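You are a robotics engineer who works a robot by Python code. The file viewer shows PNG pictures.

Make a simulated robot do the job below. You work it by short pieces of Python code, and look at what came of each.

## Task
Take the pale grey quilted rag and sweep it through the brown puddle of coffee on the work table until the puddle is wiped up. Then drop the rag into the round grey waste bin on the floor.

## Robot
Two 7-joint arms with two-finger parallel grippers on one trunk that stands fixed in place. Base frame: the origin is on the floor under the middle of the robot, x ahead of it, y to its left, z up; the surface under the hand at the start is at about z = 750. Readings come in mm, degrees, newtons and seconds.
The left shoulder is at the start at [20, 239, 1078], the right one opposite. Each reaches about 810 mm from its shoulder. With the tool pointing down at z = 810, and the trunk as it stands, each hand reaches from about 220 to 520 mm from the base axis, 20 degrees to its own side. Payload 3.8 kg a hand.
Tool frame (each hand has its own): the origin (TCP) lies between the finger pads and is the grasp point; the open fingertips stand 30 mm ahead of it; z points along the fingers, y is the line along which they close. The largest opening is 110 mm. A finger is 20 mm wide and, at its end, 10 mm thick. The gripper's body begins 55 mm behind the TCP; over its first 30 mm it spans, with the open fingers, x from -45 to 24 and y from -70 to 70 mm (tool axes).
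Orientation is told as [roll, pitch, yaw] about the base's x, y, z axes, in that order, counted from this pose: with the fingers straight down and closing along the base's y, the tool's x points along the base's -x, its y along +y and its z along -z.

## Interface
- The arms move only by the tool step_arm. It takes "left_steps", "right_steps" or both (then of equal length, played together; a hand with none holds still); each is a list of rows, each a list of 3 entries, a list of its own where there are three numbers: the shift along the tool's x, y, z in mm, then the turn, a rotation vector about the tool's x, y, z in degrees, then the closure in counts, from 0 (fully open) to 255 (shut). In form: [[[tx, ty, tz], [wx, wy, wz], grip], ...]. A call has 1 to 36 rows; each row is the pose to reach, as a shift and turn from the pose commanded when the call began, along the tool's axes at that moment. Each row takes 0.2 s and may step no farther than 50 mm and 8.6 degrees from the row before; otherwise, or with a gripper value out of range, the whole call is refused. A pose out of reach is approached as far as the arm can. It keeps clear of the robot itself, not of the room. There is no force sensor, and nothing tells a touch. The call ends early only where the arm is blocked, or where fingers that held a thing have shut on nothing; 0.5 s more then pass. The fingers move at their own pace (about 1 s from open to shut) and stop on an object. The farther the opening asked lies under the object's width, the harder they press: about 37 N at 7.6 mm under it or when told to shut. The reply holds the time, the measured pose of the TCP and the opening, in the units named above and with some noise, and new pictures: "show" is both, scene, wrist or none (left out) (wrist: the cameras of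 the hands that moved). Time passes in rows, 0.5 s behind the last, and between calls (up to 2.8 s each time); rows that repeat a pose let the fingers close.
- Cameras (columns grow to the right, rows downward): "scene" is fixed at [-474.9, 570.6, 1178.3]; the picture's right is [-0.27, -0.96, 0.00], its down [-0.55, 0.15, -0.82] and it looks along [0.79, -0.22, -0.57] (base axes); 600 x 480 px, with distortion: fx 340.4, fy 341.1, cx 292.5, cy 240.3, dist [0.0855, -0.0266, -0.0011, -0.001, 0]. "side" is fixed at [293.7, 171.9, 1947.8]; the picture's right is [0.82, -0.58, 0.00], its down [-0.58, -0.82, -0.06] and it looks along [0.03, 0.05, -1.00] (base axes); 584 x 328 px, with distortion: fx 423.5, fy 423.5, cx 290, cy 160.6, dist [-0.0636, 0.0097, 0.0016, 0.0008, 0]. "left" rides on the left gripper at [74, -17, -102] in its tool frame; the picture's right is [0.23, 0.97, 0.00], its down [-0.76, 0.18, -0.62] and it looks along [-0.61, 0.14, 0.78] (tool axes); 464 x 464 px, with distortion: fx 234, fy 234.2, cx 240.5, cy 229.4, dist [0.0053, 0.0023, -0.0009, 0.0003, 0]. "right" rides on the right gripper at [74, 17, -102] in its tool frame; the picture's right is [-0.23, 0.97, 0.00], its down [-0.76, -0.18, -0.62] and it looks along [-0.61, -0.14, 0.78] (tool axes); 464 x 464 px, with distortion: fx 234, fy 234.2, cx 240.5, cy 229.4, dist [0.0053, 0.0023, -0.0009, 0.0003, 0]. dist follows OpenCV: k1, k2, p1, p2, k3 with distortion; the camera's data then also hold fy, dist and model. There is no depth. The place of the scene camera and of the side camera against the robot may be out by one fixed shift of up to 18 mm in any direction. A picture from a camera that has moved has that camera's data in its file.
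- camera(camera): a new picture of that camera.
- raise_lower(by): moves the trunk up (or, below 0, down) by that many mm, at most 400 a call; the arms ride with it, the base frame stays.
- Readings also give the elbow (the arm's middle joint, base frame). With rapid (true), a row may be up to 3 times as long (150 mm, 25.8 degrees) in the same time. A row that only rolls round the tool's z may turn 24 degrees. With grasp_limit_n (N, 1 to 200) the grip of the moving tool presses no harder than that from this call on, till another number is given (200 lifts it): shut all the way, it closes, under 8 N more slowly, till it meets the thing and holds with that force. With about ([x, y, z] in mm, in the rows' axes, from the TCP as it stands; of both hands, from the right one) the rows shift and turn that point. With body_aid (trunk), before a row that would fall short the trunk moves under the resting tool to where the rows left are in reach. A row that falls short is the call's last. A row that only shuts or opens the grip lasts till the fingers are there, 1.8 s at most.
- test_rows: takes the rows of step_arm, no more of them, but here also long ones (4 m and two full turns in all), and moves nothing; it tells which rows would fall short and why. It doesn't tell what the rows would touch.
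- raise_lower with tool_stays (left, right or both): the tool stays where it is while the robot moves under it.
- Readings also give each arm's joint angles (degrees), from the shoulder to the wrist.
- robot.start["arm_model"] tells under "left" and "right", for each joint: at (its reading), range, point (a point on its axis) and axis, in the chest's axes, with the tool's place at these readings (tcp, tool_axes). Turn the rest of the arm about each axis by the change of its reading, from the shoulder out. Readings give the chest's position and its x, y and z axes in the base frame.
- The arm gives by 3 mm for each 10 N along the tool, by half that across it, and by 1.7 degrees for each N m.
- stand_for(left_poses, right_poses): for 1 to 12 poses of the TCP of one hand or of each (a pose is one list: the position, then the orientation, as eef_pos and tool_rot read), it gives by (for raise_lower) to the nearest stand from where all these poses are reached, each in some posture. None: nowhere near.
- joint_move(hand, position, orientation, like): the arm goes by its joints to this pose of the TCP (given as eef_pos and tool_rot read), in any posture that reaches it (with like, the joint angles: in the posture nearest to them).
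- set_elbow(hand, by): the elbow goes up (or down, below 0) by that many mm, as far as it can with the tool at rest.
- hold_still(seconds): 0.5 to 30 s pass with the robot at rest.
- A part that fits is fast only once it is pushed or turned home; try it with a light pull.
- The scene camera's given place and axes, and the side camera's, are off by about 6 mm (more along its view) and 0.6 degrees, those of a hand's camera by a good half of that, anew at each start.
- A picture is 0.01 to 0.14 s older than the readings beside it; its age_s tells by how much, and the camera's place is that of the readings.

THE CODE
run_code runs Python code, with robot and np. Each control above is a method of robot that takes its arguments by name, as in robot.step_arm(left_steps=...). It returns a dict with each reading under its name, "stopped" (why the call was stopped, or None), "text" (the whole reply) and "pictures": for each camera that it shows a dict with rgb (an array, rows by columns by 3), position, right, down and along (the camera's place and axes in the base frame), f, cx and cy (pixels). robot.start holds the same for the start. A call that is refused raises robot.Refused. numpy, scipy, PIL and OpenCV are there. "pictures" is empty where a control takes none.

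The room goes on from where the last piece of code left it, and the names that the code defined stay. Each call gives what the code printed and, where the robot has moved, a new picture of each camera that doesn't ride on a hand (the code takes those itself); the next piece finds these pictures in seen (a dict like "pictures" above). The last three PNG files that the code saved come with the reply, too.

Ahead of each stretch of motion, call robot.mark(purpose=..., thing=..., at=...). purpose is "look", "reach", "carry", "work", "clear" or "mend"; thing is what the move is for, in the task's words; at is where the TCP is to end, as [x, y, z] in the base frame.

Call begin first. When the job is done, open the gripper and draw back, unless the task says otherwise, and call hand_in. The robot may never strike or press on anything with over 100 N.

Request:
begin()

```text
The code runs in /workdir/runs/start0.
clock: 0.0
left_eef_pos: [403.0, 423.0, 948.1]
left_tool_rot: [0.0, 0.0, 0.0]
left_grip_width: 109.9
left_joint angles: [55.8, 67.2, -35.4, 104.0, 82.3, -114.5, 29.0]
left_elbow: [149.0, 528.7, 1019.0]
right_eef_pos: [420.0, 32.5, 954.5]
right_tool_rot: [0.0, 0.1, 0.0]
right_grip_width: 110.3
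right_joint angles: [89.0, 6.8, -77.0, 87.6, -91.6, 102.8, -99.4]
right_elbow: [344.7, -245.6, 1081.9]
trunk travel left (down, up): [-175.0, 395.0]
chest position: [-1.1, 0.2, 1078.0]
chest axes: [[1.0, 0.0, 0.0], [0.0, 1.0, 0.0], [0.0, 0.0, 1.0]]
at 0 s; pictures: scene, side
```

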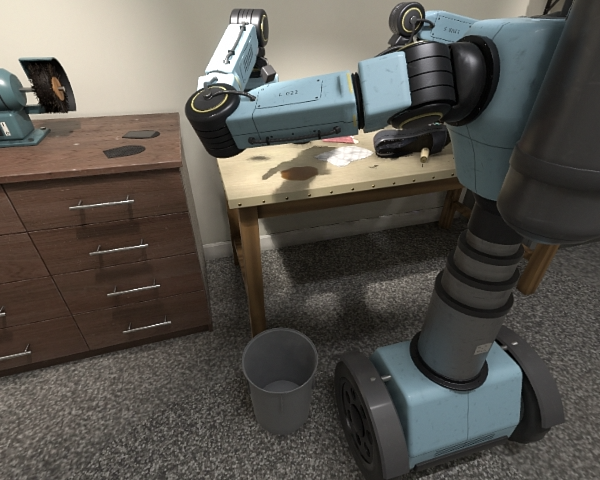

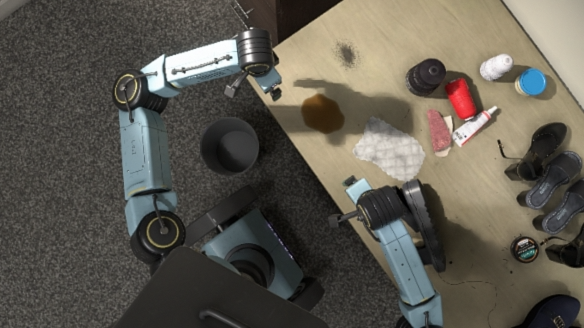

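```python
from PIL import Image
import cv2
print(robot.start.keys())
print(robot.start['text'])
print(robot.start['arm_model'])
P={}
for c in ['scene','side','left','right']:
    r=robot.camera(camera=c)
    P[c]=r['pictures'][c]
    print(c,{k:v for k,v in P[c].items() if k!='rgb'})
def save(a,n,s=2,box=None):
    im=Image.fromarray(a)
    if box: im=im.crop(box)
    im=im.resize((int(im.width*s),int(im.height*s)),Image.LANCZOS); im.save(n)
save(P['side']['rgb'],'side.png',3)
save(P['left']['rgb'],'left.png',2)
save(P['right']['rgb'],'right.png',2)
```

```text
dict_keys(['stopped', 'text', 'clock', 'left_eef_pos', 'left_tool_rot', 'left_grip_width', 'left_joint angles', 'left_elbow', 'right_eef_pos', 'right_tool_rot', 'right_grip_width', 'right_joint angles', 'right_elbow', 'trunk travel left (down, up)', 'chest position', 'chest axes', 'pictures', 'arm_model'])
clock: 0.0
left_eef_pos: [403.0, 423.0, 948.1]
left_tool_rot: [0.0, 0.0, 0.0]
left_grip_width: 109.9
left_joint angles: [55.8, 67.2, -35.4, 104.0, 82.3, -114.5, 29.0]
left_elbow: [149.0, 528.7, 1019.0]
right_eef_pos: [420.0, 32.5, 954.5]
right_tool_rot: [0.0, 0.1, 0.0]
right_grip_width: 110.3
right_joint angles: [89.0, 6.8, -77.0, 87.6, -91.6, 102.8, -99.4]
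right_elbow: [344.7, -245.6, 1081.9]
trunk travel left (down, up): [-175.0, 395.0]
chest position: [-1.1, 0.2, 1078.0]
chest axes: [[1.0, 0.0, 0.0], [0.0, 1.0, 0.0], [0.0, 0.0, 1.0]]
{'left': {'at': [55.78, 67.2, -35.43, 103.98, 82.34, -114.51, 28.98], 'range': [[-66.0, 170.0], [-23.0, 147.0], [-147.0, 147.0], [2.0, 144.0], [-164.0, 164.0], [-115.0, 115.0], [-172.0, 172.0]], 'point': [[20.0, 169.8, 0.0], [20.0, 238.8, 0.0], [51.0, 328.0, -21.1], [149.9, 529.4, -59.2], [241.4, 512.3, -23.3], [402.5, 423.1, 60.7], [402.5, 423.1, 5.7]], 'axis': [[0.0, -1.0, 0.0], [0.5623, 0.0, 0.8269], [-0.3205, -0.9219, 0.2179], [0.2952, -0.3158, -0.9018], [-0.796, 0.4407, -0.4149], [-0.4843, -0.8749, 0.0], [0.0, 0.0, 1.0]], 'slides': [False, False, False, False, False, False, False], 'tcp': [402.5, 423.1, -129.3], 'tool_axes': [[-1.0, -0.0002, 0.0], [-0.0002, 1.0, 0.0], [0.0, 0.0, -1.0]]}, 'right': {'at': [88.96, 6.77, -77.02, 87.64, -91.59, 102.8, -99.43], 'range': [[-66.0, 170.0], [-23.0, 147.0], [-147.0, 147.0], [2.0, 144.0], [-164.0, 164.0], [-115.0, 115.0], [-172.0, 172.0]], 'point': [[20.0, -169.8, 0.0], [20.0, -238.8, 0.0], [116.0, -250.2, -1.7], [343.6, -248.2, 0.8], [388.0, -161.2, 21.1], [420.4, 33.4, 65.9], [420.4, 33.4, 10.9]], 'axis': [[0.0, -1.0, 0.0], [-0.0181, 0.0, -0.9998], [0.9929, -0.1179, -0.018], [-0.0088, -0.223, 0.9748], [0.1597, 0.962, 0.2216], [-0.9865, 0.1638, 0.0], [0.0, 0.0, -1.0]], 'slides': [False, False, False, False, False, False, False], 'tcp': [420.4, 33.4, -124.1], 'tool_axes': [[-1.0, -0.0001, 0.0], [-0.0001, 1.0, 0.0], [0.0, 0.0, -1.0]]}}
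scene {'position': array([-474.9,  570.6, 1178.3]), 'right': array([-0.2657, -0.9641,  0.    ]), 'down': array([-0.5498,  0.1515, -0.8214]), 'along': array([ 0.7919, -0.2182, -0.5703]), 'f': 340.4, 'cx': 292.5, 'cy': 240.3, 'fy': 341.1, 'dist': array([ 0.0855, -0.0266, -0.0011, -0.001 ,  0.    ]), 'model': 'radial', 'age_s': 0.125}
side {'position': array([ 293.7,  171.9, 1947.8]), 'right': array([ 0.8164, -0.5774,  0.    ]), 'down': array([-0.5765, -0.8151, -0.0577]), 'along': array([ 0.0333,  0.0471, -0.9983]), 'f': 423.5, 'cx': 290.0, 'cy': 160.6, 'fy': 423.5, 'dist': array([-0.0636,  0.0097,  0.0016,  0.0008,  0.    ]), 'model': 'radial', 'age_s': 0.131}
left {'position': array([ 328.5,  405.4, 1050.7]), 'right': array([-2.270e-01,  9.739e-01, -8.000e-04]), 'down': array([0.7619, 0.1781, 0.6226]), 'along': array([ 0.6065,  0.1407, -0.7825]), 'f': 234.0, 'cx': 240.5, 'cy': 229.4, 'fy': 234.2, 'dist': array([ 0.0053,  0.0023, -0.0009,  0.0003,  0.    ]), 'model': 'radial', 'age_s': 0.118}
right {'position': array([ 346.4,   49.2, 1056.4]), 'right': array([2.280e-01, 9.737e-01, 8.000e-04]), 'down': array([ 0.7618, -0.1789,  0.6226]), 'along': array([ 0.6063, -0.1413, -0.7826]), 'f': 234.0, 'cx': 240.5, 'cy': 229.4, 'fy': 234.2, 'dist': array([ 0.0053,  0.0023, -0.0009,  0.0003,  0.    ]), 'model': 'radial', 'age_s': 0.12}
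at 0 s; pictures: side.png, left.png, right.png
```

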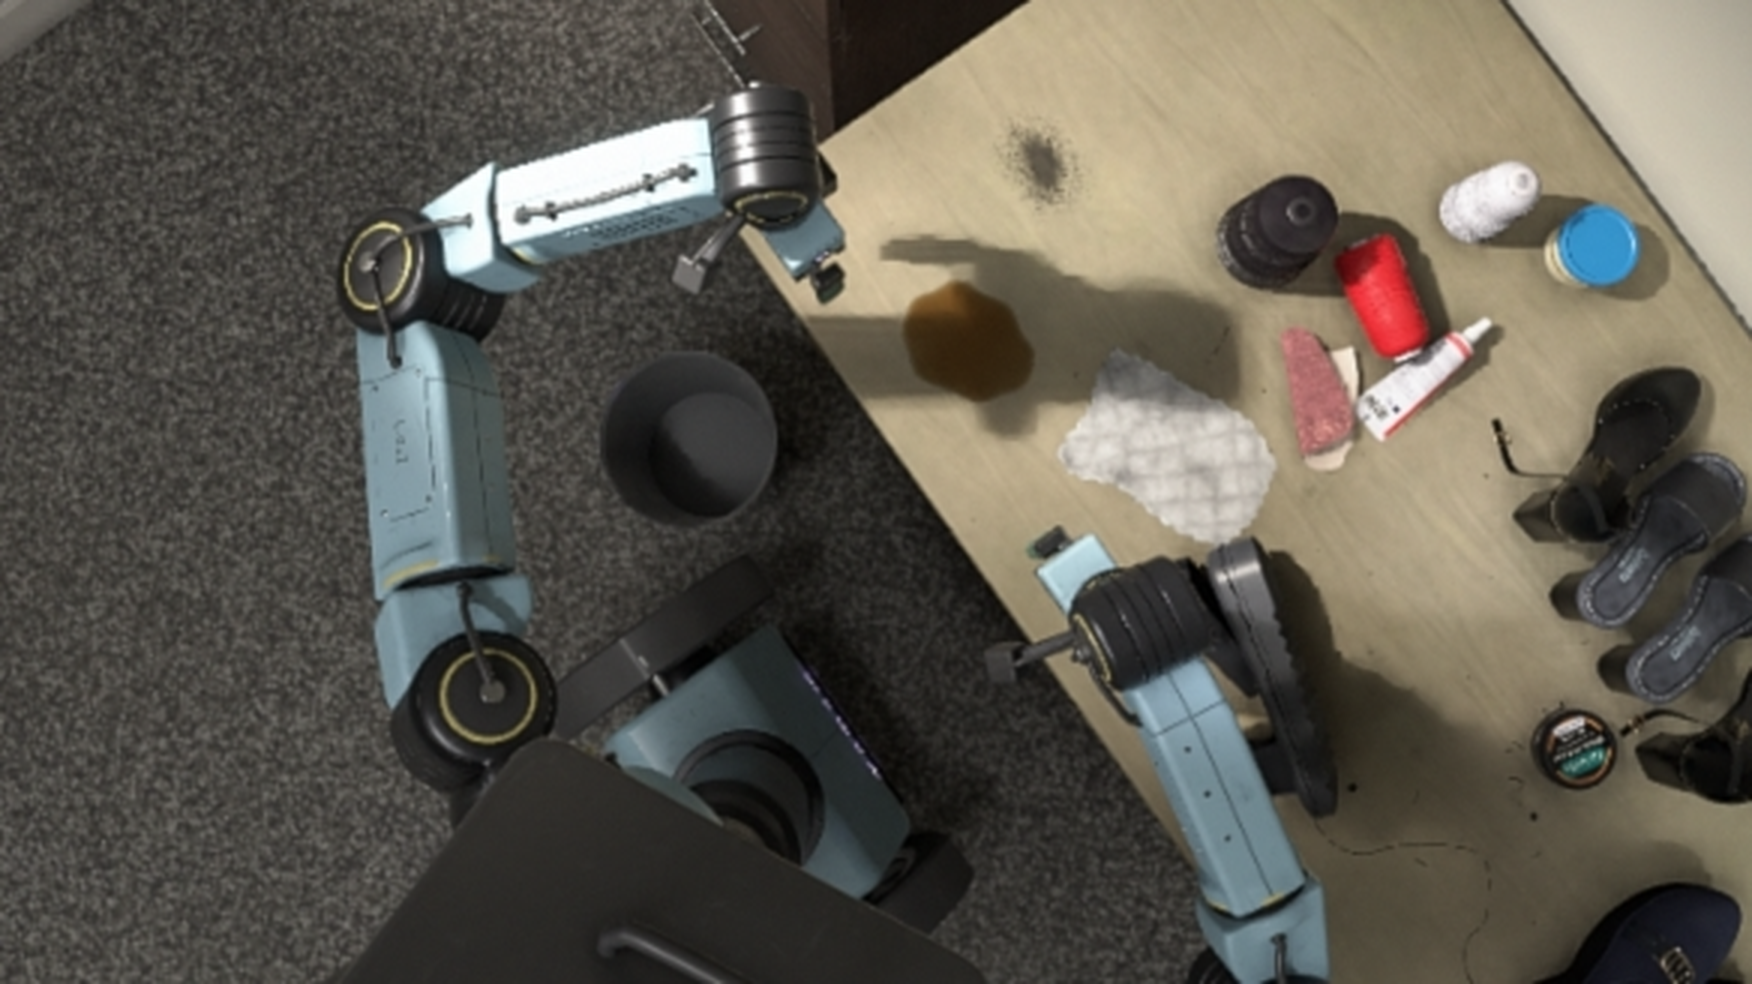

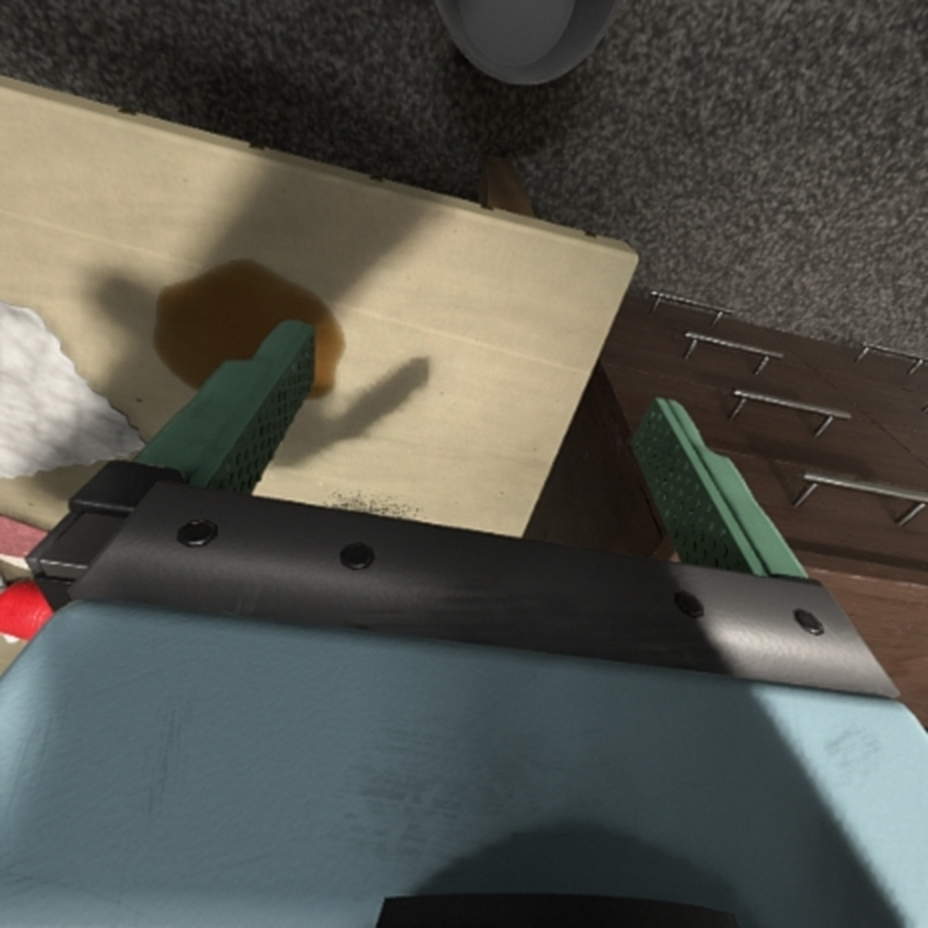

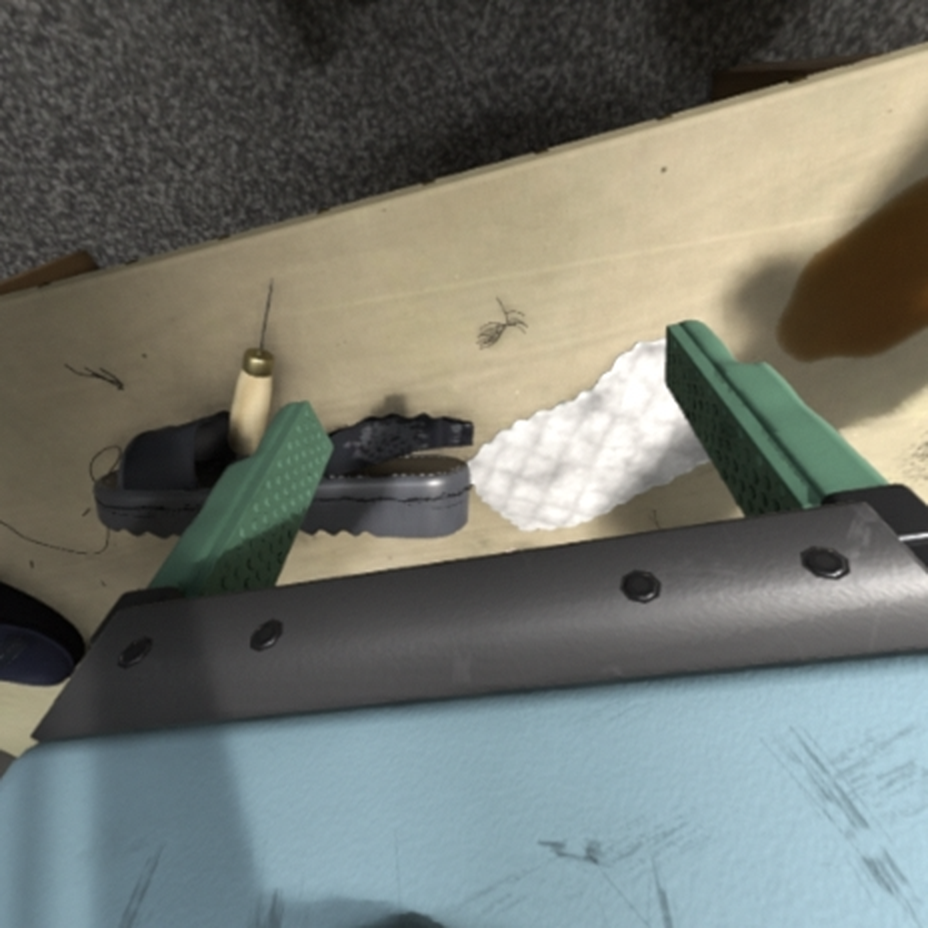

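```python
def ray(p,u,v):
    K=np.array([[p['f'],0,p['cx']],[0,p.get('fy',p['f']),p['cy']],[0,0,1]])
    xy=cv2.undistortPoints(np.array([[[u,v]]],float),K,np.array(p['dist']))[0,0]
    d=p['right']*xy[0]+p['down']*xy[1]+p['along']
    return np.array(p['position'],float),d/np.linalg.norm(d)
def onz(p,u,v,z):
    o,d=ray(p,u,v); return o+d*(z-o[2])/d[2]
def proj(p,X):
    X=np.atleast_2d(np.array(X,float))-p['position']
    c=np.stack([X@p['right'],X@p['down'],X@p['along']],1)
    K=np.array([[p['f'],0,p['cx']],[0,p.get('fy',p['f']),p['cy']],[0,0,1]])
    return cv2.projectPoints(c,np.zeros(3),np.zeros(3),K,np.array(p['dist']))[0][:,0]
def tri(obs):
    A=np.zeros((3,3));b=np.zeros(3);R=[]
    for p,u,v in obs:
        o,d=ray(p,u,v);M=np.eye(3)-np.outer(d,d);A+=M;b+=M@o;R.append((o,M))
    X=np.linalg.solve(A,b)
    return X.round(1),[round(float(np.linalg.norm(M@(X-o))),1) for o,M in R]
np.set_printoptions(precision=1,suppress=True)
save(P['scene']['rgb'],'a.png',6,(210,110,470,230))
save(P['side']['rgb'],'b.png',6,(260,60,470,210))
save(P['scene']['rgb'],'c.png',4,(190,280,430,470))
s=P['side']
for n,(u,v) in dict(ragA=(1117,350),ragB=(1058,455),ragC=(1220,545),ragD=(1277,465),ragE=(1240,410),ragF=(1100,380),ragG=(1130,490),rc=(1170,445),pud=(968,342),pl=(903,325),pr=(1033,350),pt=(960,281),pb=(982,401),corner=(818,145),edge=(1000,600),shoe=(1235,540)).items():
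    print(n,onz(s,(u+.5)/3-.5,(v+.5)/3-.5,750))
```

```text
ragA [598.3 196.7 750. ]
ragB [493.4 147.8 750. ]
ragC [569.1 -10.1 750. ]
ragD [658.7  19.6 750. ]
ragE [660.8  82.4 750. ]
ragF [568.1 182.7 750. ]
ragG [529.8  81.4 750. ]
rc [586.1  94.  750. ]
pud [486.6 284.7 750. ]
pl [445.5 333.8 750. ]
pr [532.7 242.8 750. ]
pt [514.6 337.1 750. ]
pb [464.5 231.1 750. ]
corner [480.4 524.6 750. ]
edge [368.9  68.3 750. ]
shoe [583.6 -14.6 750. ]
at 0 s; pictures: a.png, b.png, c.png
```

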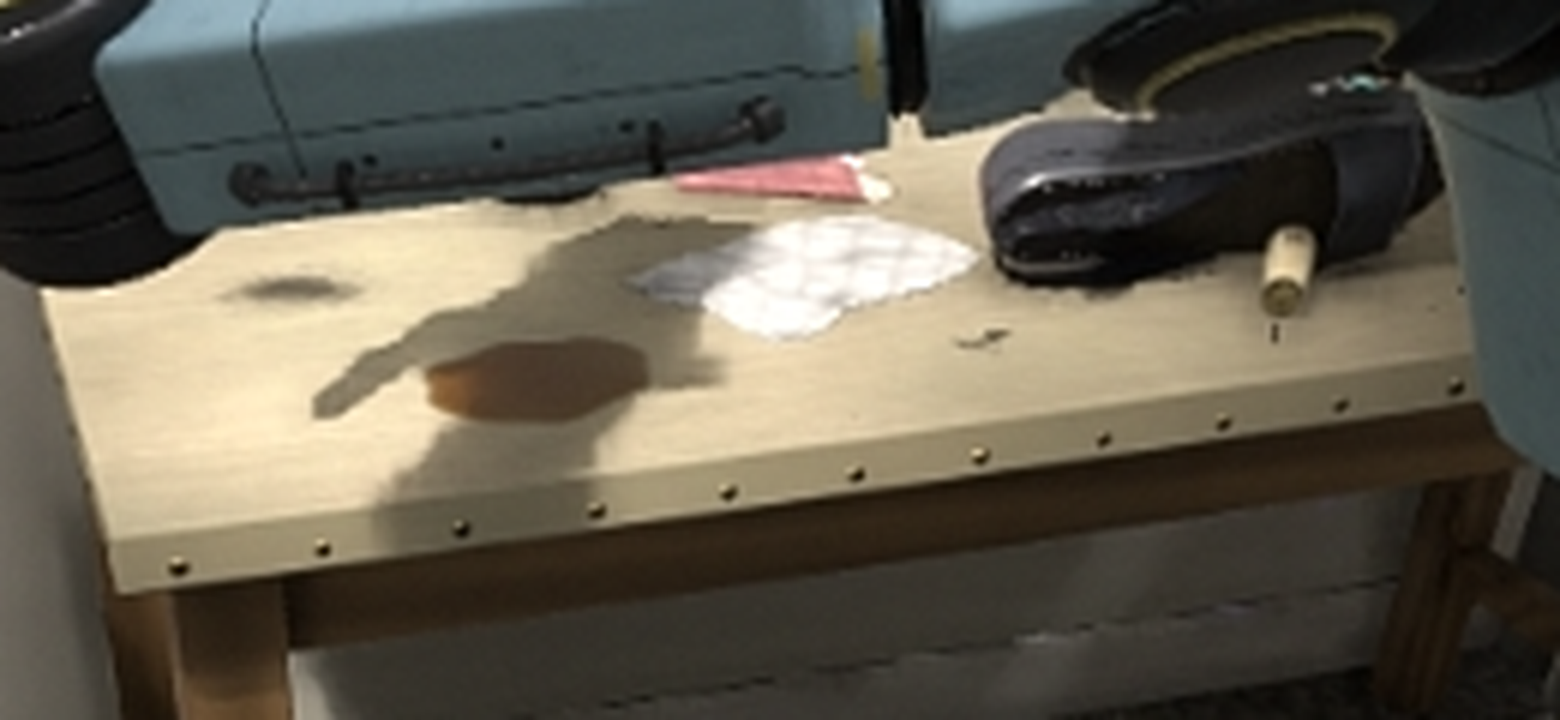

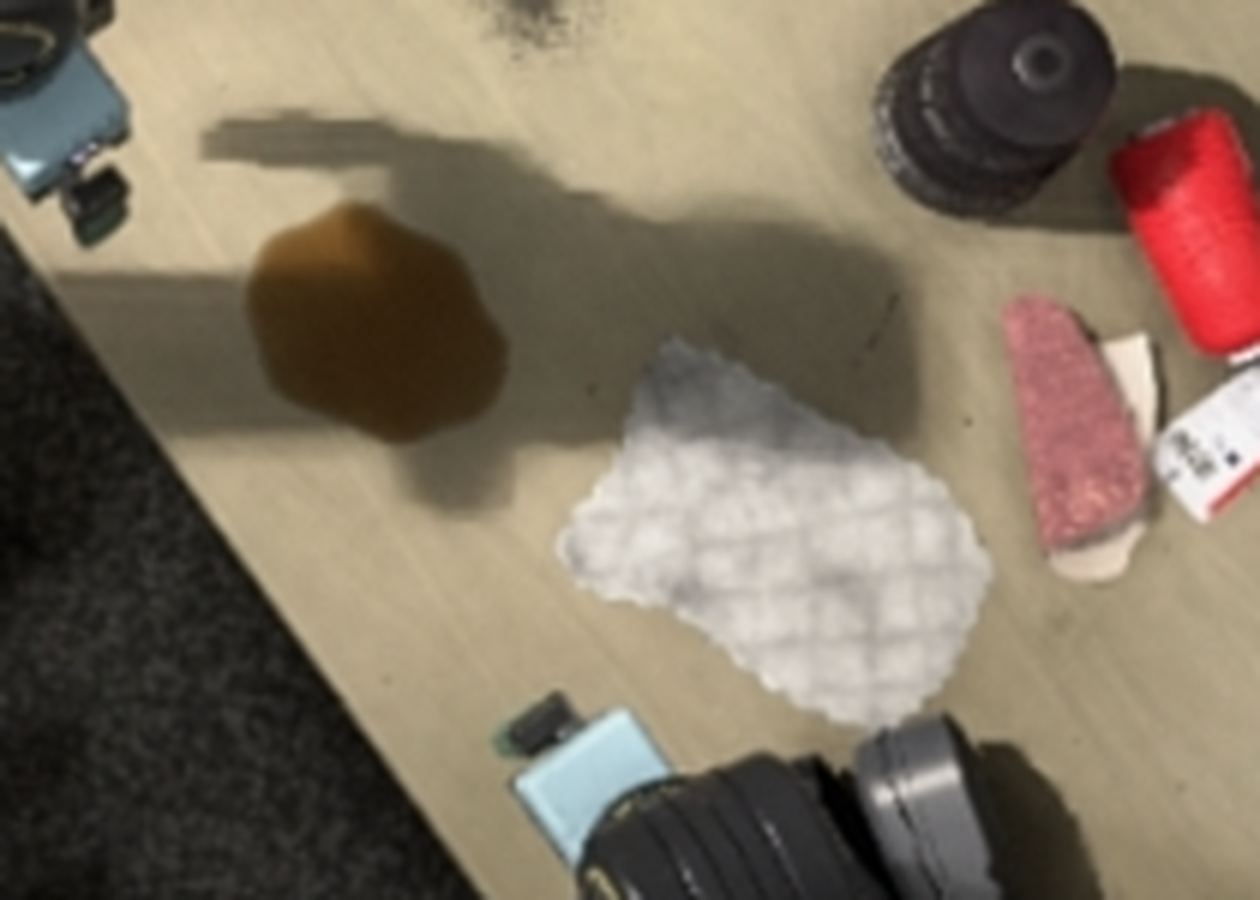

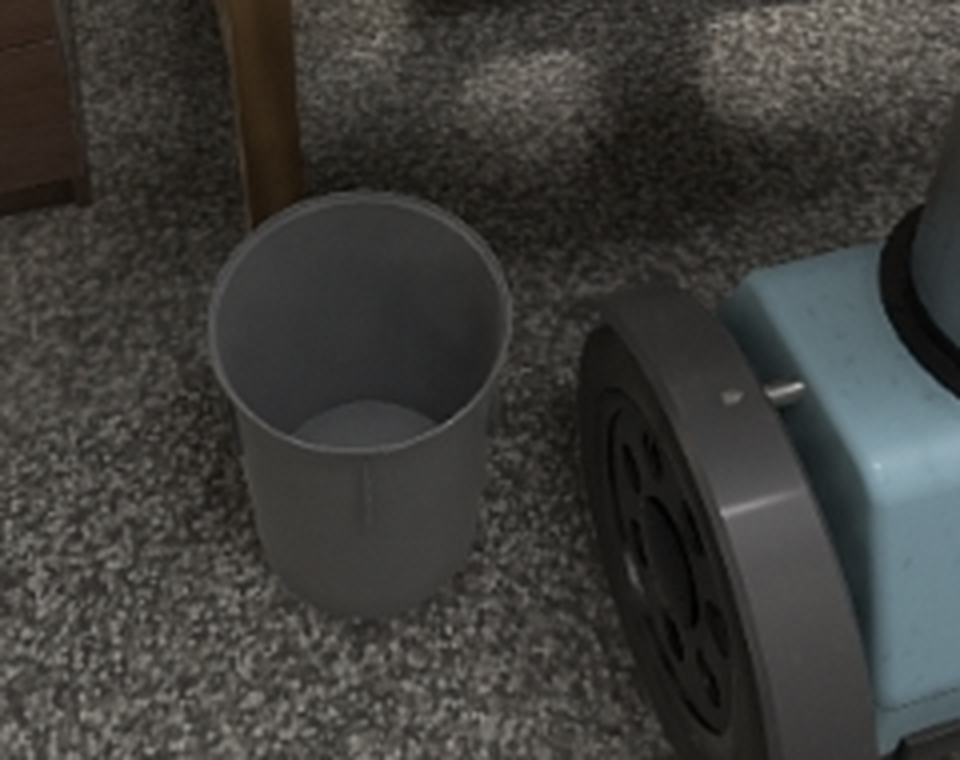

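```python
def top(p,z=750,x0=330,x1=760,y0=-100,y1=550,s=1.5,grid=True):
    # picture: up = +x, left = +y
    xs=x1-np.arange(int((x1-x0)*s))/s; ys=y1-np.arange(int((y1-y0)*s))/s
    X,Y=np.meshgrid(xs,ys,indexing='ij')
    pts=np.stack([X.ravel(),Y.ravel(),np.full(X.size,z)],1)
    uv=proj(p,pts).reshape(X.shape+(2,)).astype(np.float32)
    im=cv2.remap(p['rgb'],uv[...,0],uv[...,1],cv2.INTER_CUBIC)
    im=np.ascontiguousarray(im)
    if grid:
        for x in range(int(np.ceil(x0/50)*50),x1,50):
            r=int((x1-x)*s); cv2.putText(im,str(x),(0,r),0,.4,(0,255,255),1)
            for y in range(int(np.ceil(y0/50)*50),y1,50):
                c=int((y1-y)*s); cv2.drawMarker(im,(c,r),(0,200,255),0,6,1)
        for y in range(int(np.ceil(y0/50)*50),y1,50):
            cv2.putText(im,str(y),(int((y1-y)*s)-10,12),0,.4,(0,255,255),1)
    return im
ims=[top(P[c],s=1.3) for c in ['side','scene','left','right']]
Image.fromarray(np.vstack([np.hstack(ims[:2]),np.hstack(ims[2:])])).save('a.png')
L=lambda u,v:(P['left'],(u+.5)/2-.5,(v+.5)/2-.5)
Rr=lambda u,v:(P['right'],(u+.5)/2-.5,(v+.5)/2-.5)
Sd=lambda u,v:(P['side'],(u+.5)/6-.5+260,(v+.5)/6-.5+60)
Sc=lambda u,v:(P['scene'],(u+.5)/6-.5+210,(v+.5)/6-.5+110)
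print('ragA',tri([L(146,443),Sd(675,338),Sc(627,281)]))
print('ragC',tri([Rr(466,463),Sc(980,257)]))
print('dot',tri([Rr(663,169),Sd(387,680),Sc(856,415)]))
print('dot2',tri([L(137,400),Sd(592,388)]))
print('corner',tri([L(637,259),Sc(108,541)]))
from scipy.optimize import least_squares
rim_sc=[((u+.5)/4-.5+190,(v+.5)/4-.5+280) for u,v in [(209,325),(360,191),(513,310),(360,455),(250,232),(470,230),(255,422),(470,410)]]
rim_sd=[((u+.5)/3-.5,(v+.5)/3-.5) for u,v in [(601,438),(690,351),(778,438),(690,526),(628,376),(752,376),(752,500),(628,500)]]
rim_l=[((u+.5)/2-.5,(v+.5)/2-.5) for u,v in [(437,5),(525,85),(620,5),(470,62),(585,59)]]
def res(q):
    o=[]
    for p,l in ((P['scene'],rim_sc),(P['side'],rim_sd),(P['left'],rim_l)):
        for u,v in l: o.append(np.linalg.norm(onz(p,u,v,q[2])[:2]-q[:2])-q[3])
    return o
f=least_squares(res,[150,380,300,110]);print(f.x,f.fun)
```

```text
ragA (array([602.9, 196.4, 745.1]), [6.2, 2.7, 4.3])
ragC (array([597.1, -23.6, 733.7]), [0.3, 0.3])
dot (array([399.7, 142.8, 741. ]), [7.4, 6.8, 1.0])
dot2 (array([553.2, 202.9, 761.1]), [3.7, 3.7])
corner (array([391.3, 522.1, 727.9]), [2.5, 2.5])
[191.  434.4 262.  120.1] [-7.9 -2.5  5.3 -0.1 -4.2  1.3 -4.   2.9  5.4 -0.5 -8.7 -4.9  4.5 -5.6
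 -8.6 -0.7  5.9  8.1 -0.1  9.2  5.2]
at 0 s; pictures: a.png
```

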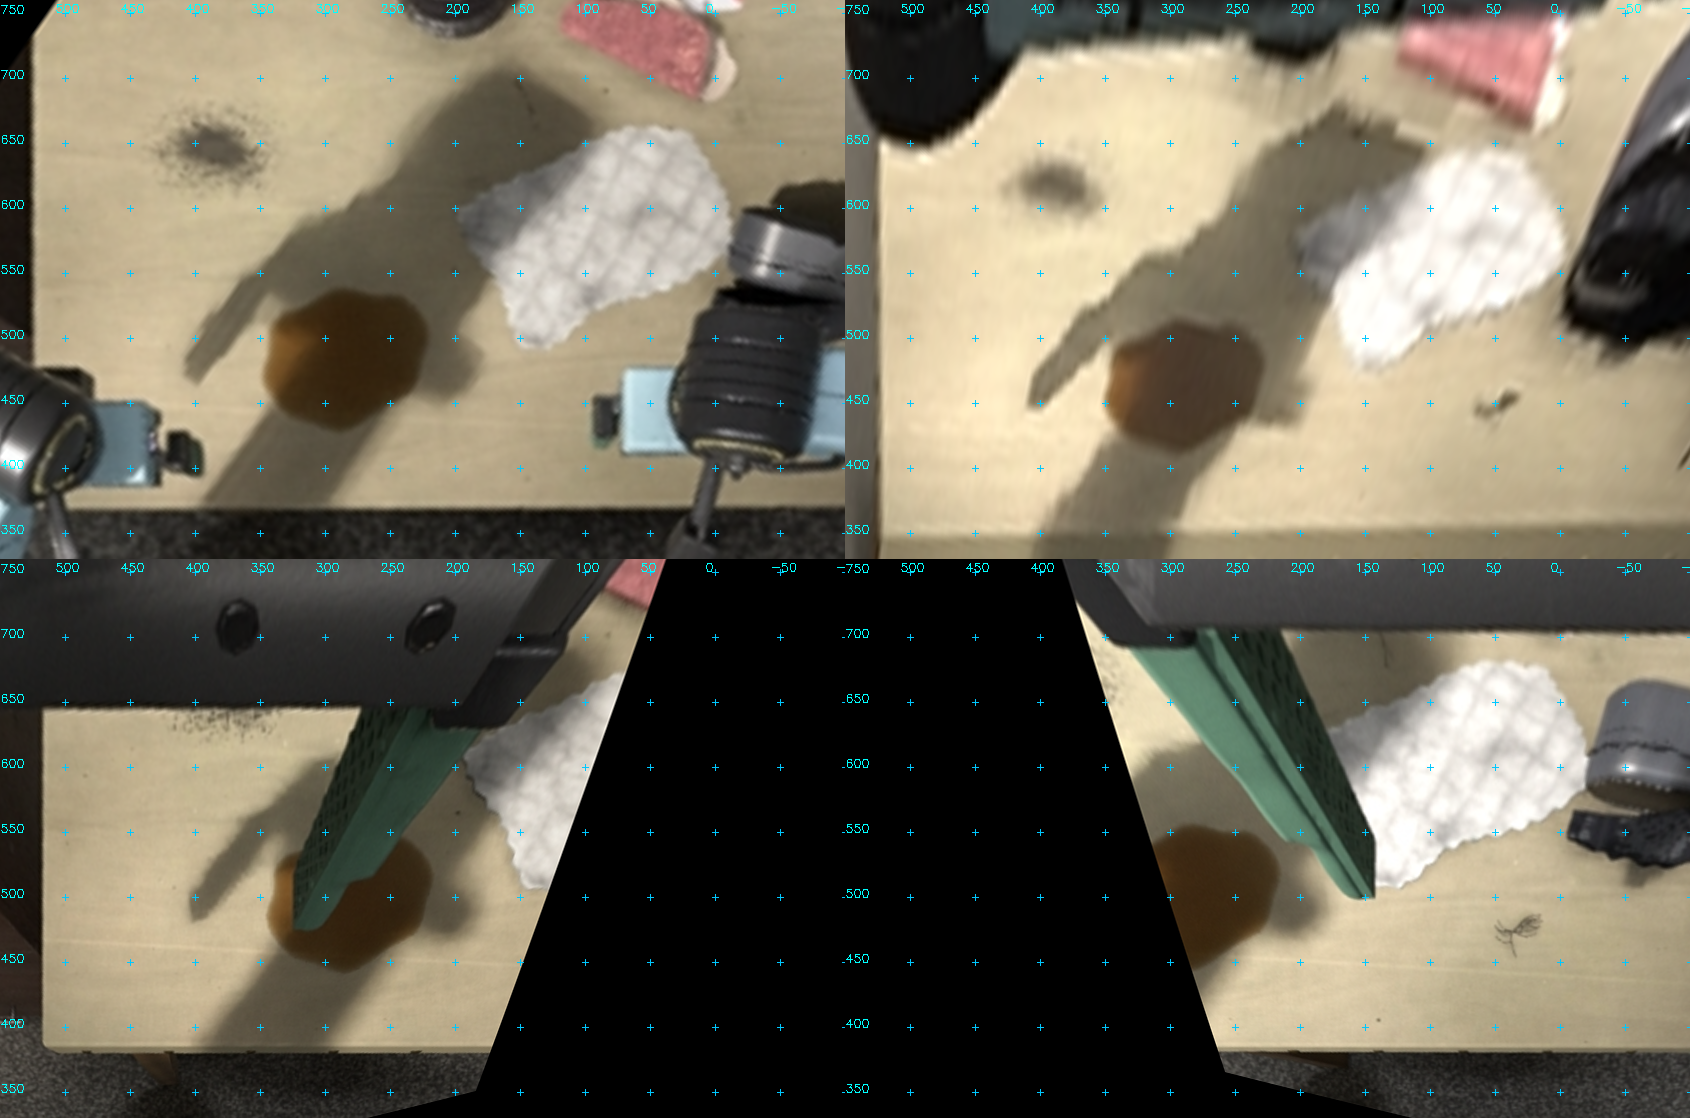

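```python
from scipy.spatial.transform import Rotation as Ro, Slerp
from scipy.interpolate import PchipInterpolator, CubicSpline
R0=np.diag([-1.,1,-1])
def RT(rpy): return Ro.from_euler('xyz',rpy,degrees=True).as_matrix()@R0
rs=[robot.camera(camera='left') for i in range(4)]
print(rs[0]['text'])
cmd=dict(p=np.array([402.7,423.1,948.5]),rpy=np.zeros(3),g=0)
def G(w): return int(round(255*(1-w/110)))
def rows_of(poses):
    Rc=RT(cmd['rpy']);out=[]
    for q in poses:
        q=np.array(q,float)
        t=Rc.T@(q[:3]-cmd['p']); w=Ro.from_matrix(Rc.T@RT(q[3:6])).as_rotvec(degrees=True)
        out.append([[round(float(a),2) for a in t],[round(float(a),3) for a in w],int(round(q[6]))])
    return out
def cur(): return np.r_[cmd['p'],cmd['rpy'],cmd['g']]
def path(wps,n,ease=True):
    W=np.array([cur()]+[np.array(w,float) for w in wps])
    d=np.linalg.norm(np.diff(W[:,:3],axis=0),axis=1)+np.linalg.norm(np.diff(W[:,3:6],axis=0),axis=1)*.5+1e-3
    s=np.r_[0,np.cumsum(d)]/d.sum()
    f=PchipInterpolator(s,W)
    t=np.arange(1,n+1)/n
    if ease: t=.6*(3*t**2-2*t**3)+.4*t
    return f(t)
def go(poses,**kw):
    r=robot.step_arm(left_steps=rows_of(poses),**kw)
    q=np.array(poses[-1],float)
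    if r['stopped'] is None: cmd.update(p=q[:3],rpy=q[3:6],g=q[6])
    print('cmd',q);print(r['text']);print('stopped',r['stopped'])
    return r
pp=path([[520,250,905,0,0,14,G(90)],[588,105,835,0,0,25,G(76)]],13)
pp2=np.vstack([pp,[588,105,805,0,0,25,G(76)],[588,105,778,0,0,25,G(76)]])
print(robot.test_rows(left_steps=rows_of(pp2))['text'])
pp3=np.vstack([pp,[598,90,805,0,0,25,G(76)],[598,90,778,0,0,25,G(76)]])
print(robot.test_rows(left_steps=rows_of(pp3))['text'])
print(robot.stand_for(left_poses=[[595,95,778,0,0,25],[500,380,780,0,0,25],[203,430,430,0,0,25]])['text'])
```

```text
taken
every row is in reach
every row is in reach
by: None
at 0 s; pictures: scene, side
```

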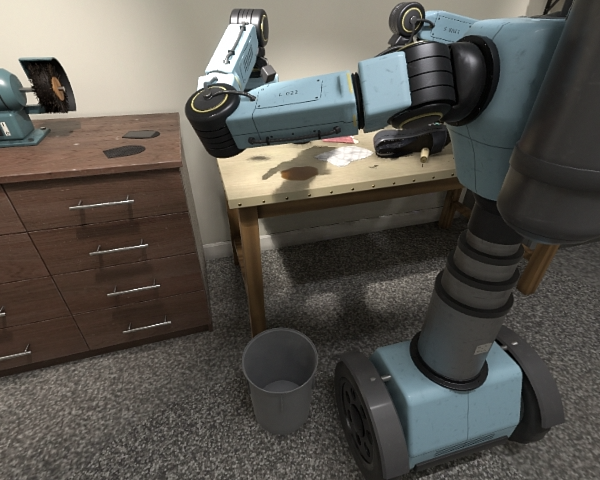

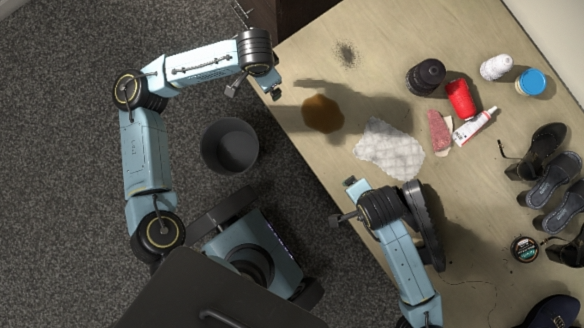

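```python
for q in [[595,95,778,0,0,25],[580,110,778,0,0,25],[500,380,780,0,0,25],[203,430,430,0,0,25],[203,430,480,0,0,25],[203,430,550,0,0,25],[203,430,430,0,0,60]]:
    print(q,robot.stand_for(left_poses=[q])['text'])
for z in (600,520,470,430,400):
    pp2=np.vstack([pp,[590,100,778,0,0,25,255],[500,200,782,0,0,25,255],[500,390,782,0,0,25,255],[480,390,940,0,0,25,255],[203,430,930,0,0,25,255],[203,430,z,0,0,25,255]])
    print(z,robot.test_rows(left_steps=rows_of(pp2))['text'])
save(P['right']['rgb'],'a.png',8,(220,150,380,280))
save(P['left']['rgb'],'b.png',8,(0,130,130,260))
```

```text
[595, 95, 778, 0, 0, 25] by: None
[580, 110, 778, 0, 0, 25] by: -100.0
[500, 380, 780, 0, 0, 25] by: -100.0
[203, 430, 430, 0, 0, 25] by: -100.0
[203, 430, 480, 0, 0, 25] by: 0.0
[203, 430, 550, 0, 0, 25] by: 0.0
[203, 430, 430, 0, 0, 60] by: -100.0
600 every row is in reach
520 every row is in reach
470 every row is in reach
430 every row is in reach
400 every row is in reach
at 0 s; pictures: scene, side, a.png, b.png
```

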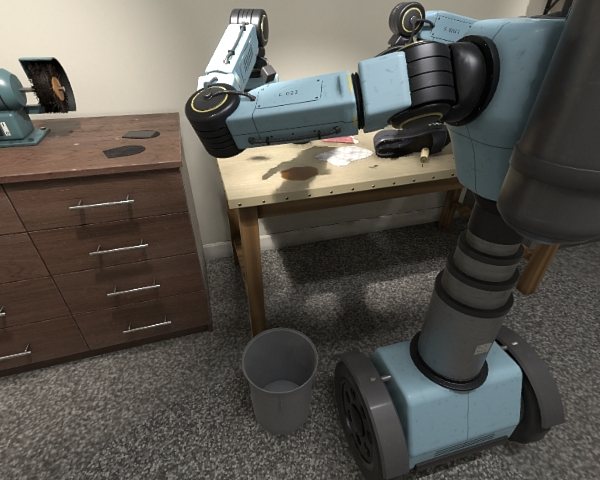

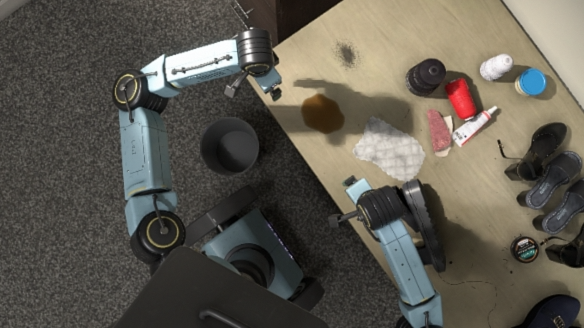

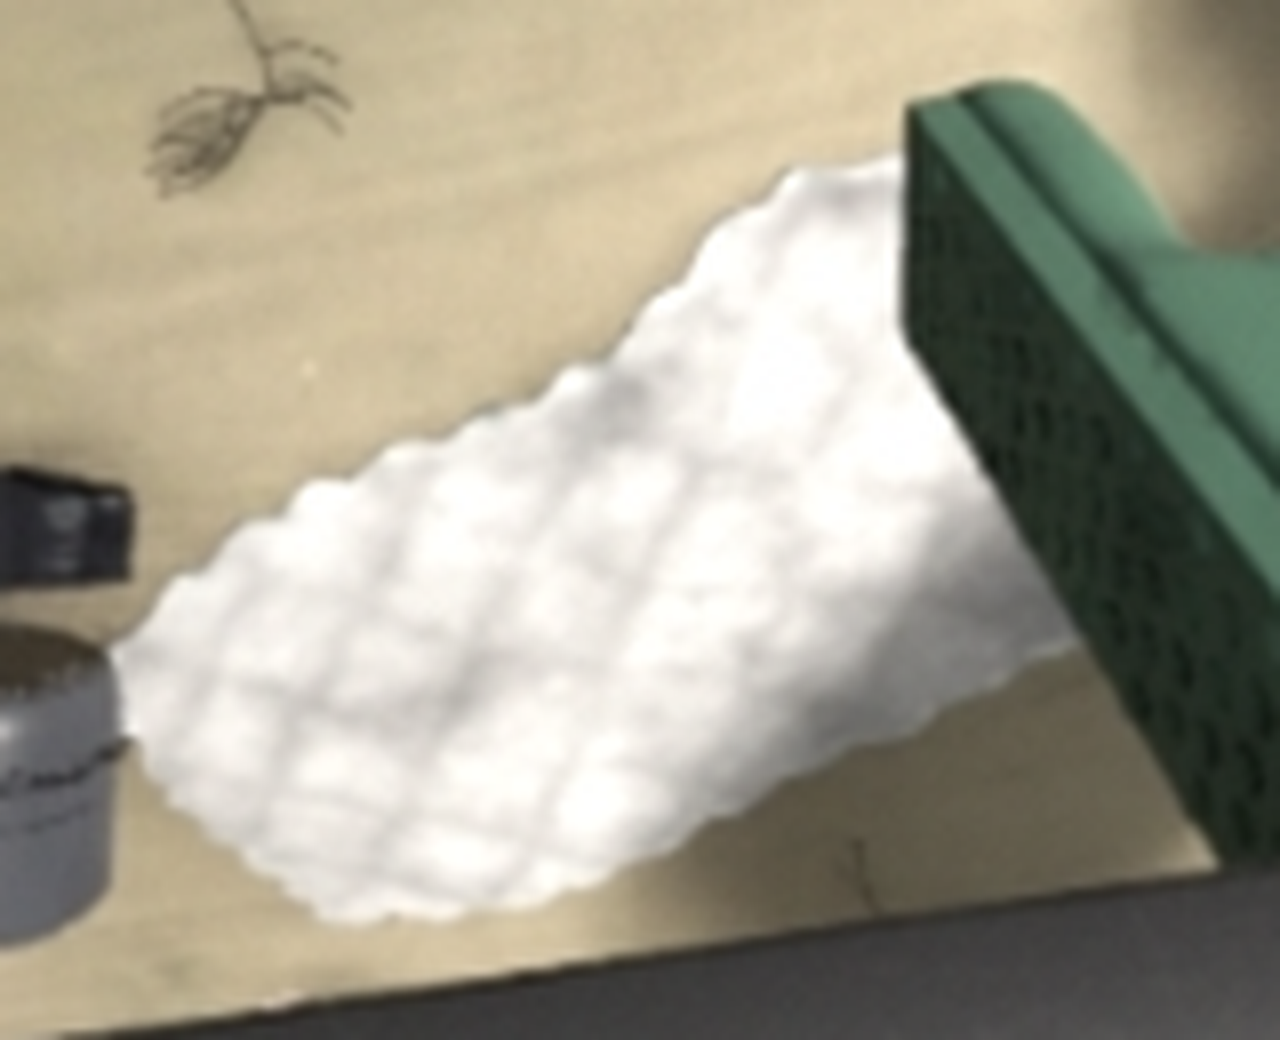

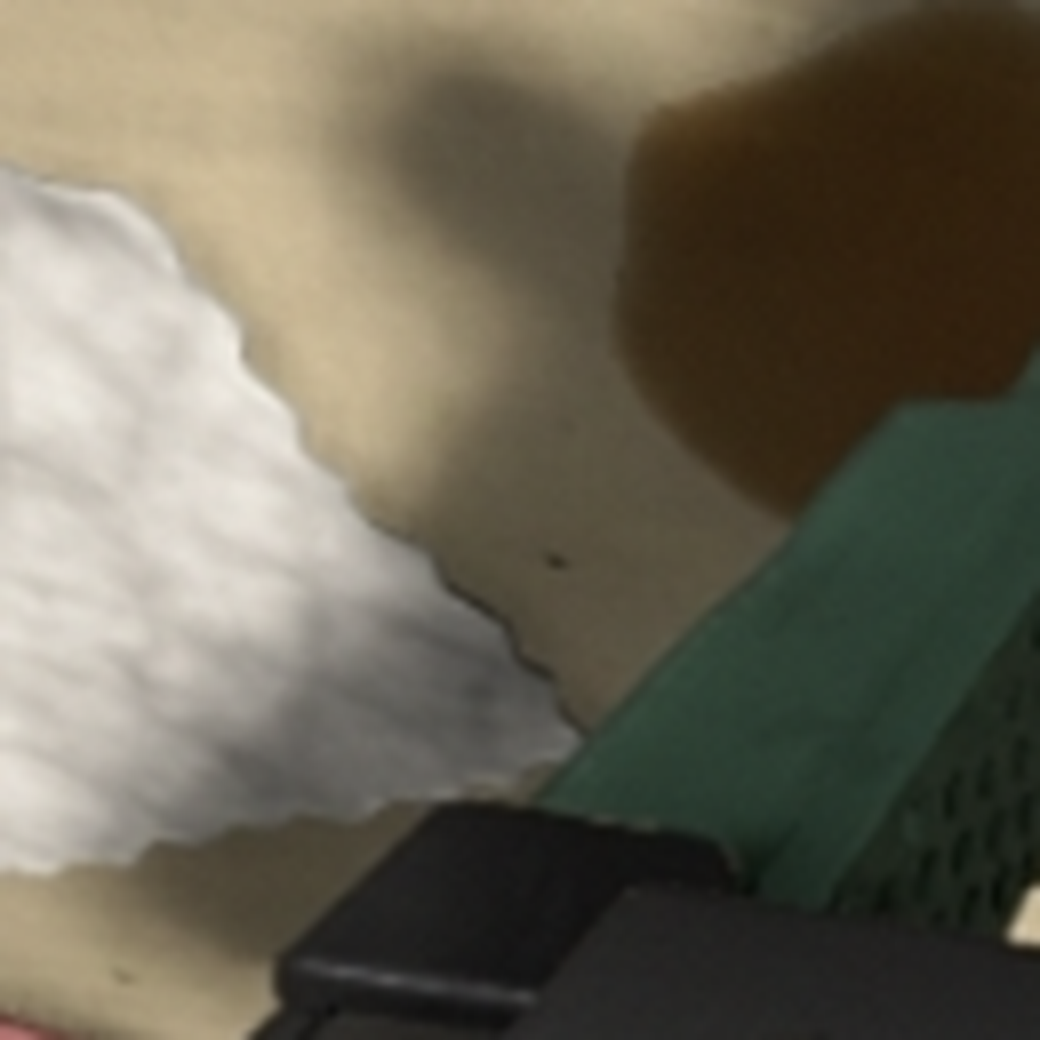

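```python
robot.mark(purpose='reach',thing='pale grey quilted rag',at=[590,102,779])
pp=path([[525,250,905,0,0,14,G(88)],[589,104,828,0,0,25,G(72)]],14)
r=go(pp,show='wrist')
H1=robot.camera(camera='left')['pictures']['left']
H1r=robot.camera(camera='right')['pictures']['right']
save(H1['rgb'],'a.png',2);save(H1r['rgb'],'b.png',2)
kw=dict(x0=440,x1=720,y0=-60,y1=260,s=2.2)
Image.fromarray(np.hstack([top(H1,**kw),top(P['right'],**kw)])).save('c.png')
```

```text
cmd [589. 104. 828.   0.   0.  25.  88.]
clock: 3.3
left_eef_pos: [590.7, 105.2, 828.6]
left_tool_rot: [-0.1, 0.0, 24.8]
left_grip_width: 73.2
left_joint angles: [76.8, 9.4, -72.3, 49.2, 70.1, -92.7, 62.1]
left_elbow: [335.0, 261.8, 1013.3]
right_eef_pos: [419.9, 32.5, 954.5]
right_tool_rot: [0.0, 0.1, 0.0]
right_grip_width: 110.3
right_joint angles: [88.9, 6.8, -77.1, 87.7, -91.6, 102.8, -99.4]
right_elbow: [344.7, -245.6, 1081.9]
left joints allow a turn about the tool's z of: [230.0, -110.0]
trunk travel left (down, up): [-175.0, 395.0]
chest position: [-1.1, 0.2, 1078.5]
chest axes: [[1.0, 0.0, 0.0], [0.0, 1.0, 0.0], [0.0, 0.0, 1.0]]
stopped None
at 3 s; pictures: scene, side, a.png, b.png, c.png
```

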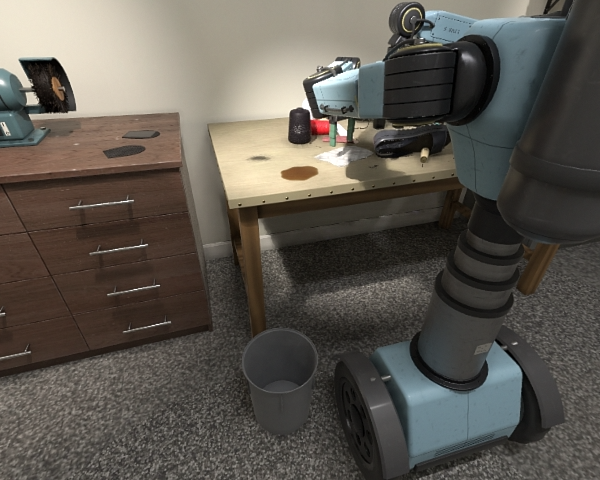

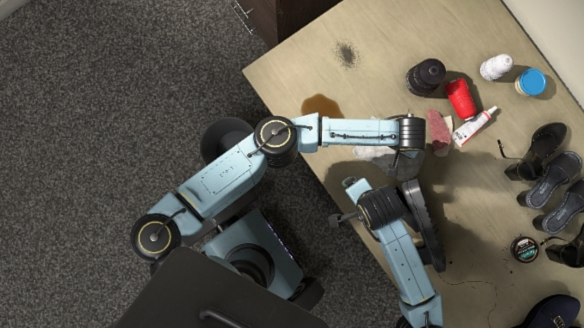

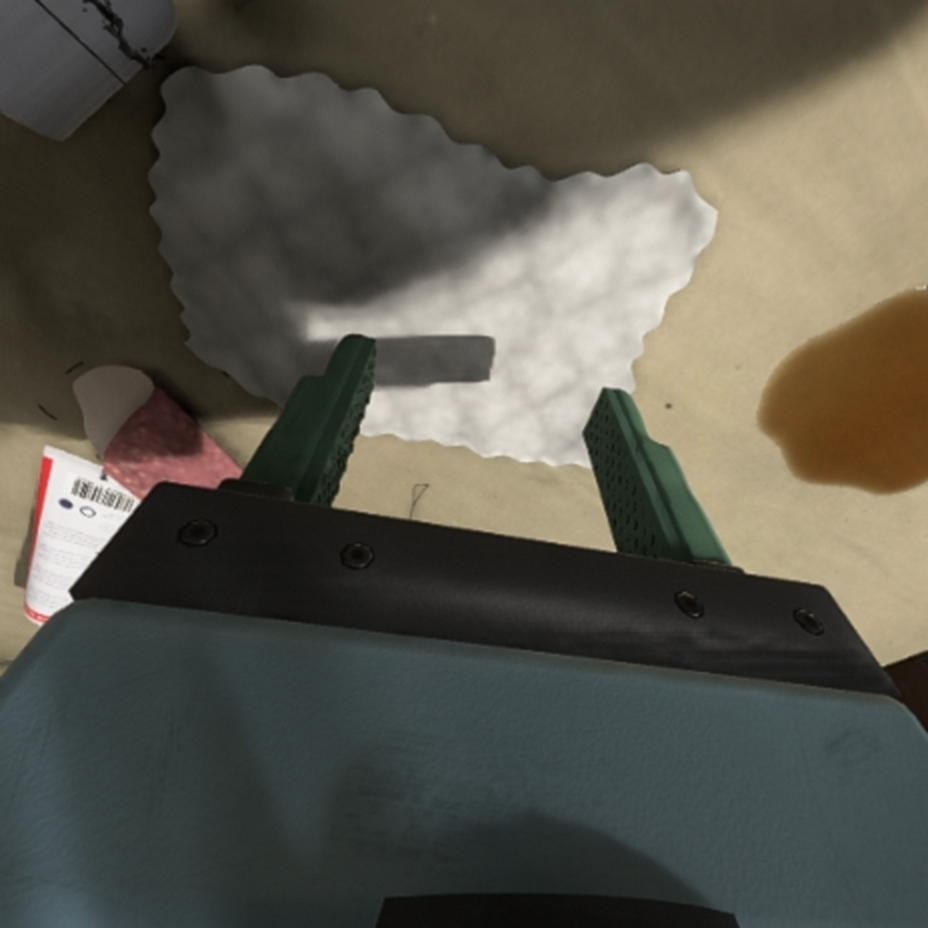

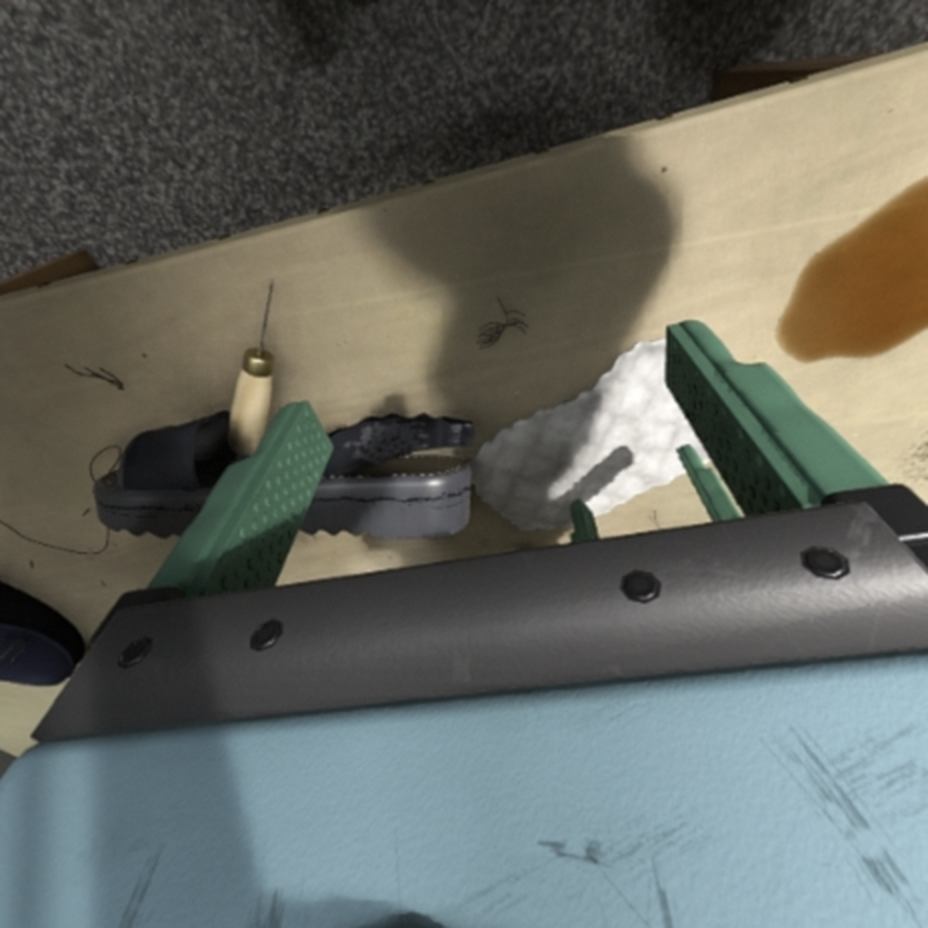

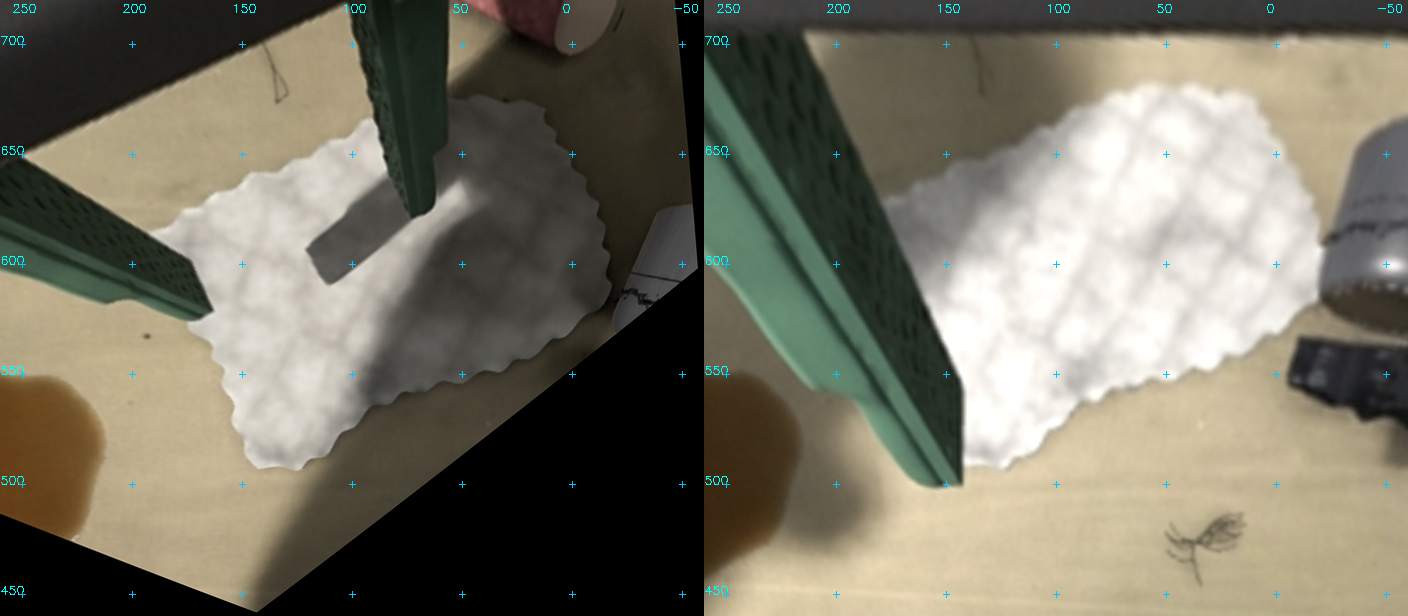

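```python
Hh=lambda u,v:(H1,(u+.5)/2-.5,(v+.5)/2-.5)
print('dot',tri([(P['left'],(556+.5)/8-.5,(561+.5)/8-.5+130),Hh(668.5,406)]))
print('thread',tri([(P['right'],(857+.5)/8-.5+220,(842+.5)/8-.5+150),Hh(414,486)]))
# finger tips in own camera -> check mount
Rt=RT(r['left_tool_rot']);p0=np.array(r['left_eef_pos']);w=r['left_grip_width']
for sy in (-1,1):
    for sx in (10,-10):
        X=p0+Rt@np.array([sx,sy*w/2,30]);print(sy,sx,(proj(H1,X)[0]+.5)*2-.5,(proj(H1r,X)[0]+.5)*2-.5)
print(robot.test_rows(left_steps=rows_of([[595,90,800,0,0,25,G(72)],[595,90,775,0,0,25,G(72)]]))['text'])
save(H1['rgb'],'a.png',6,(140,140,340,270))
```

```text
dot (array([567.8, 195.9, 746.7]), [0.3, 0.3])
thread (array([692.1, 136.6, 735.4]), [1.5, 1.5])
-1 10 [370.3 338.1] [581.5 495.5]
-1 -10 [365.2 394.8] [594.8 510.6]
1 10 [600.3 387.1] [674.  447.4]
1 -10 [578.2 436.5] [685.6 465.1]
every row is in reach
at 3 s; pictures: scene, side, a.png
```

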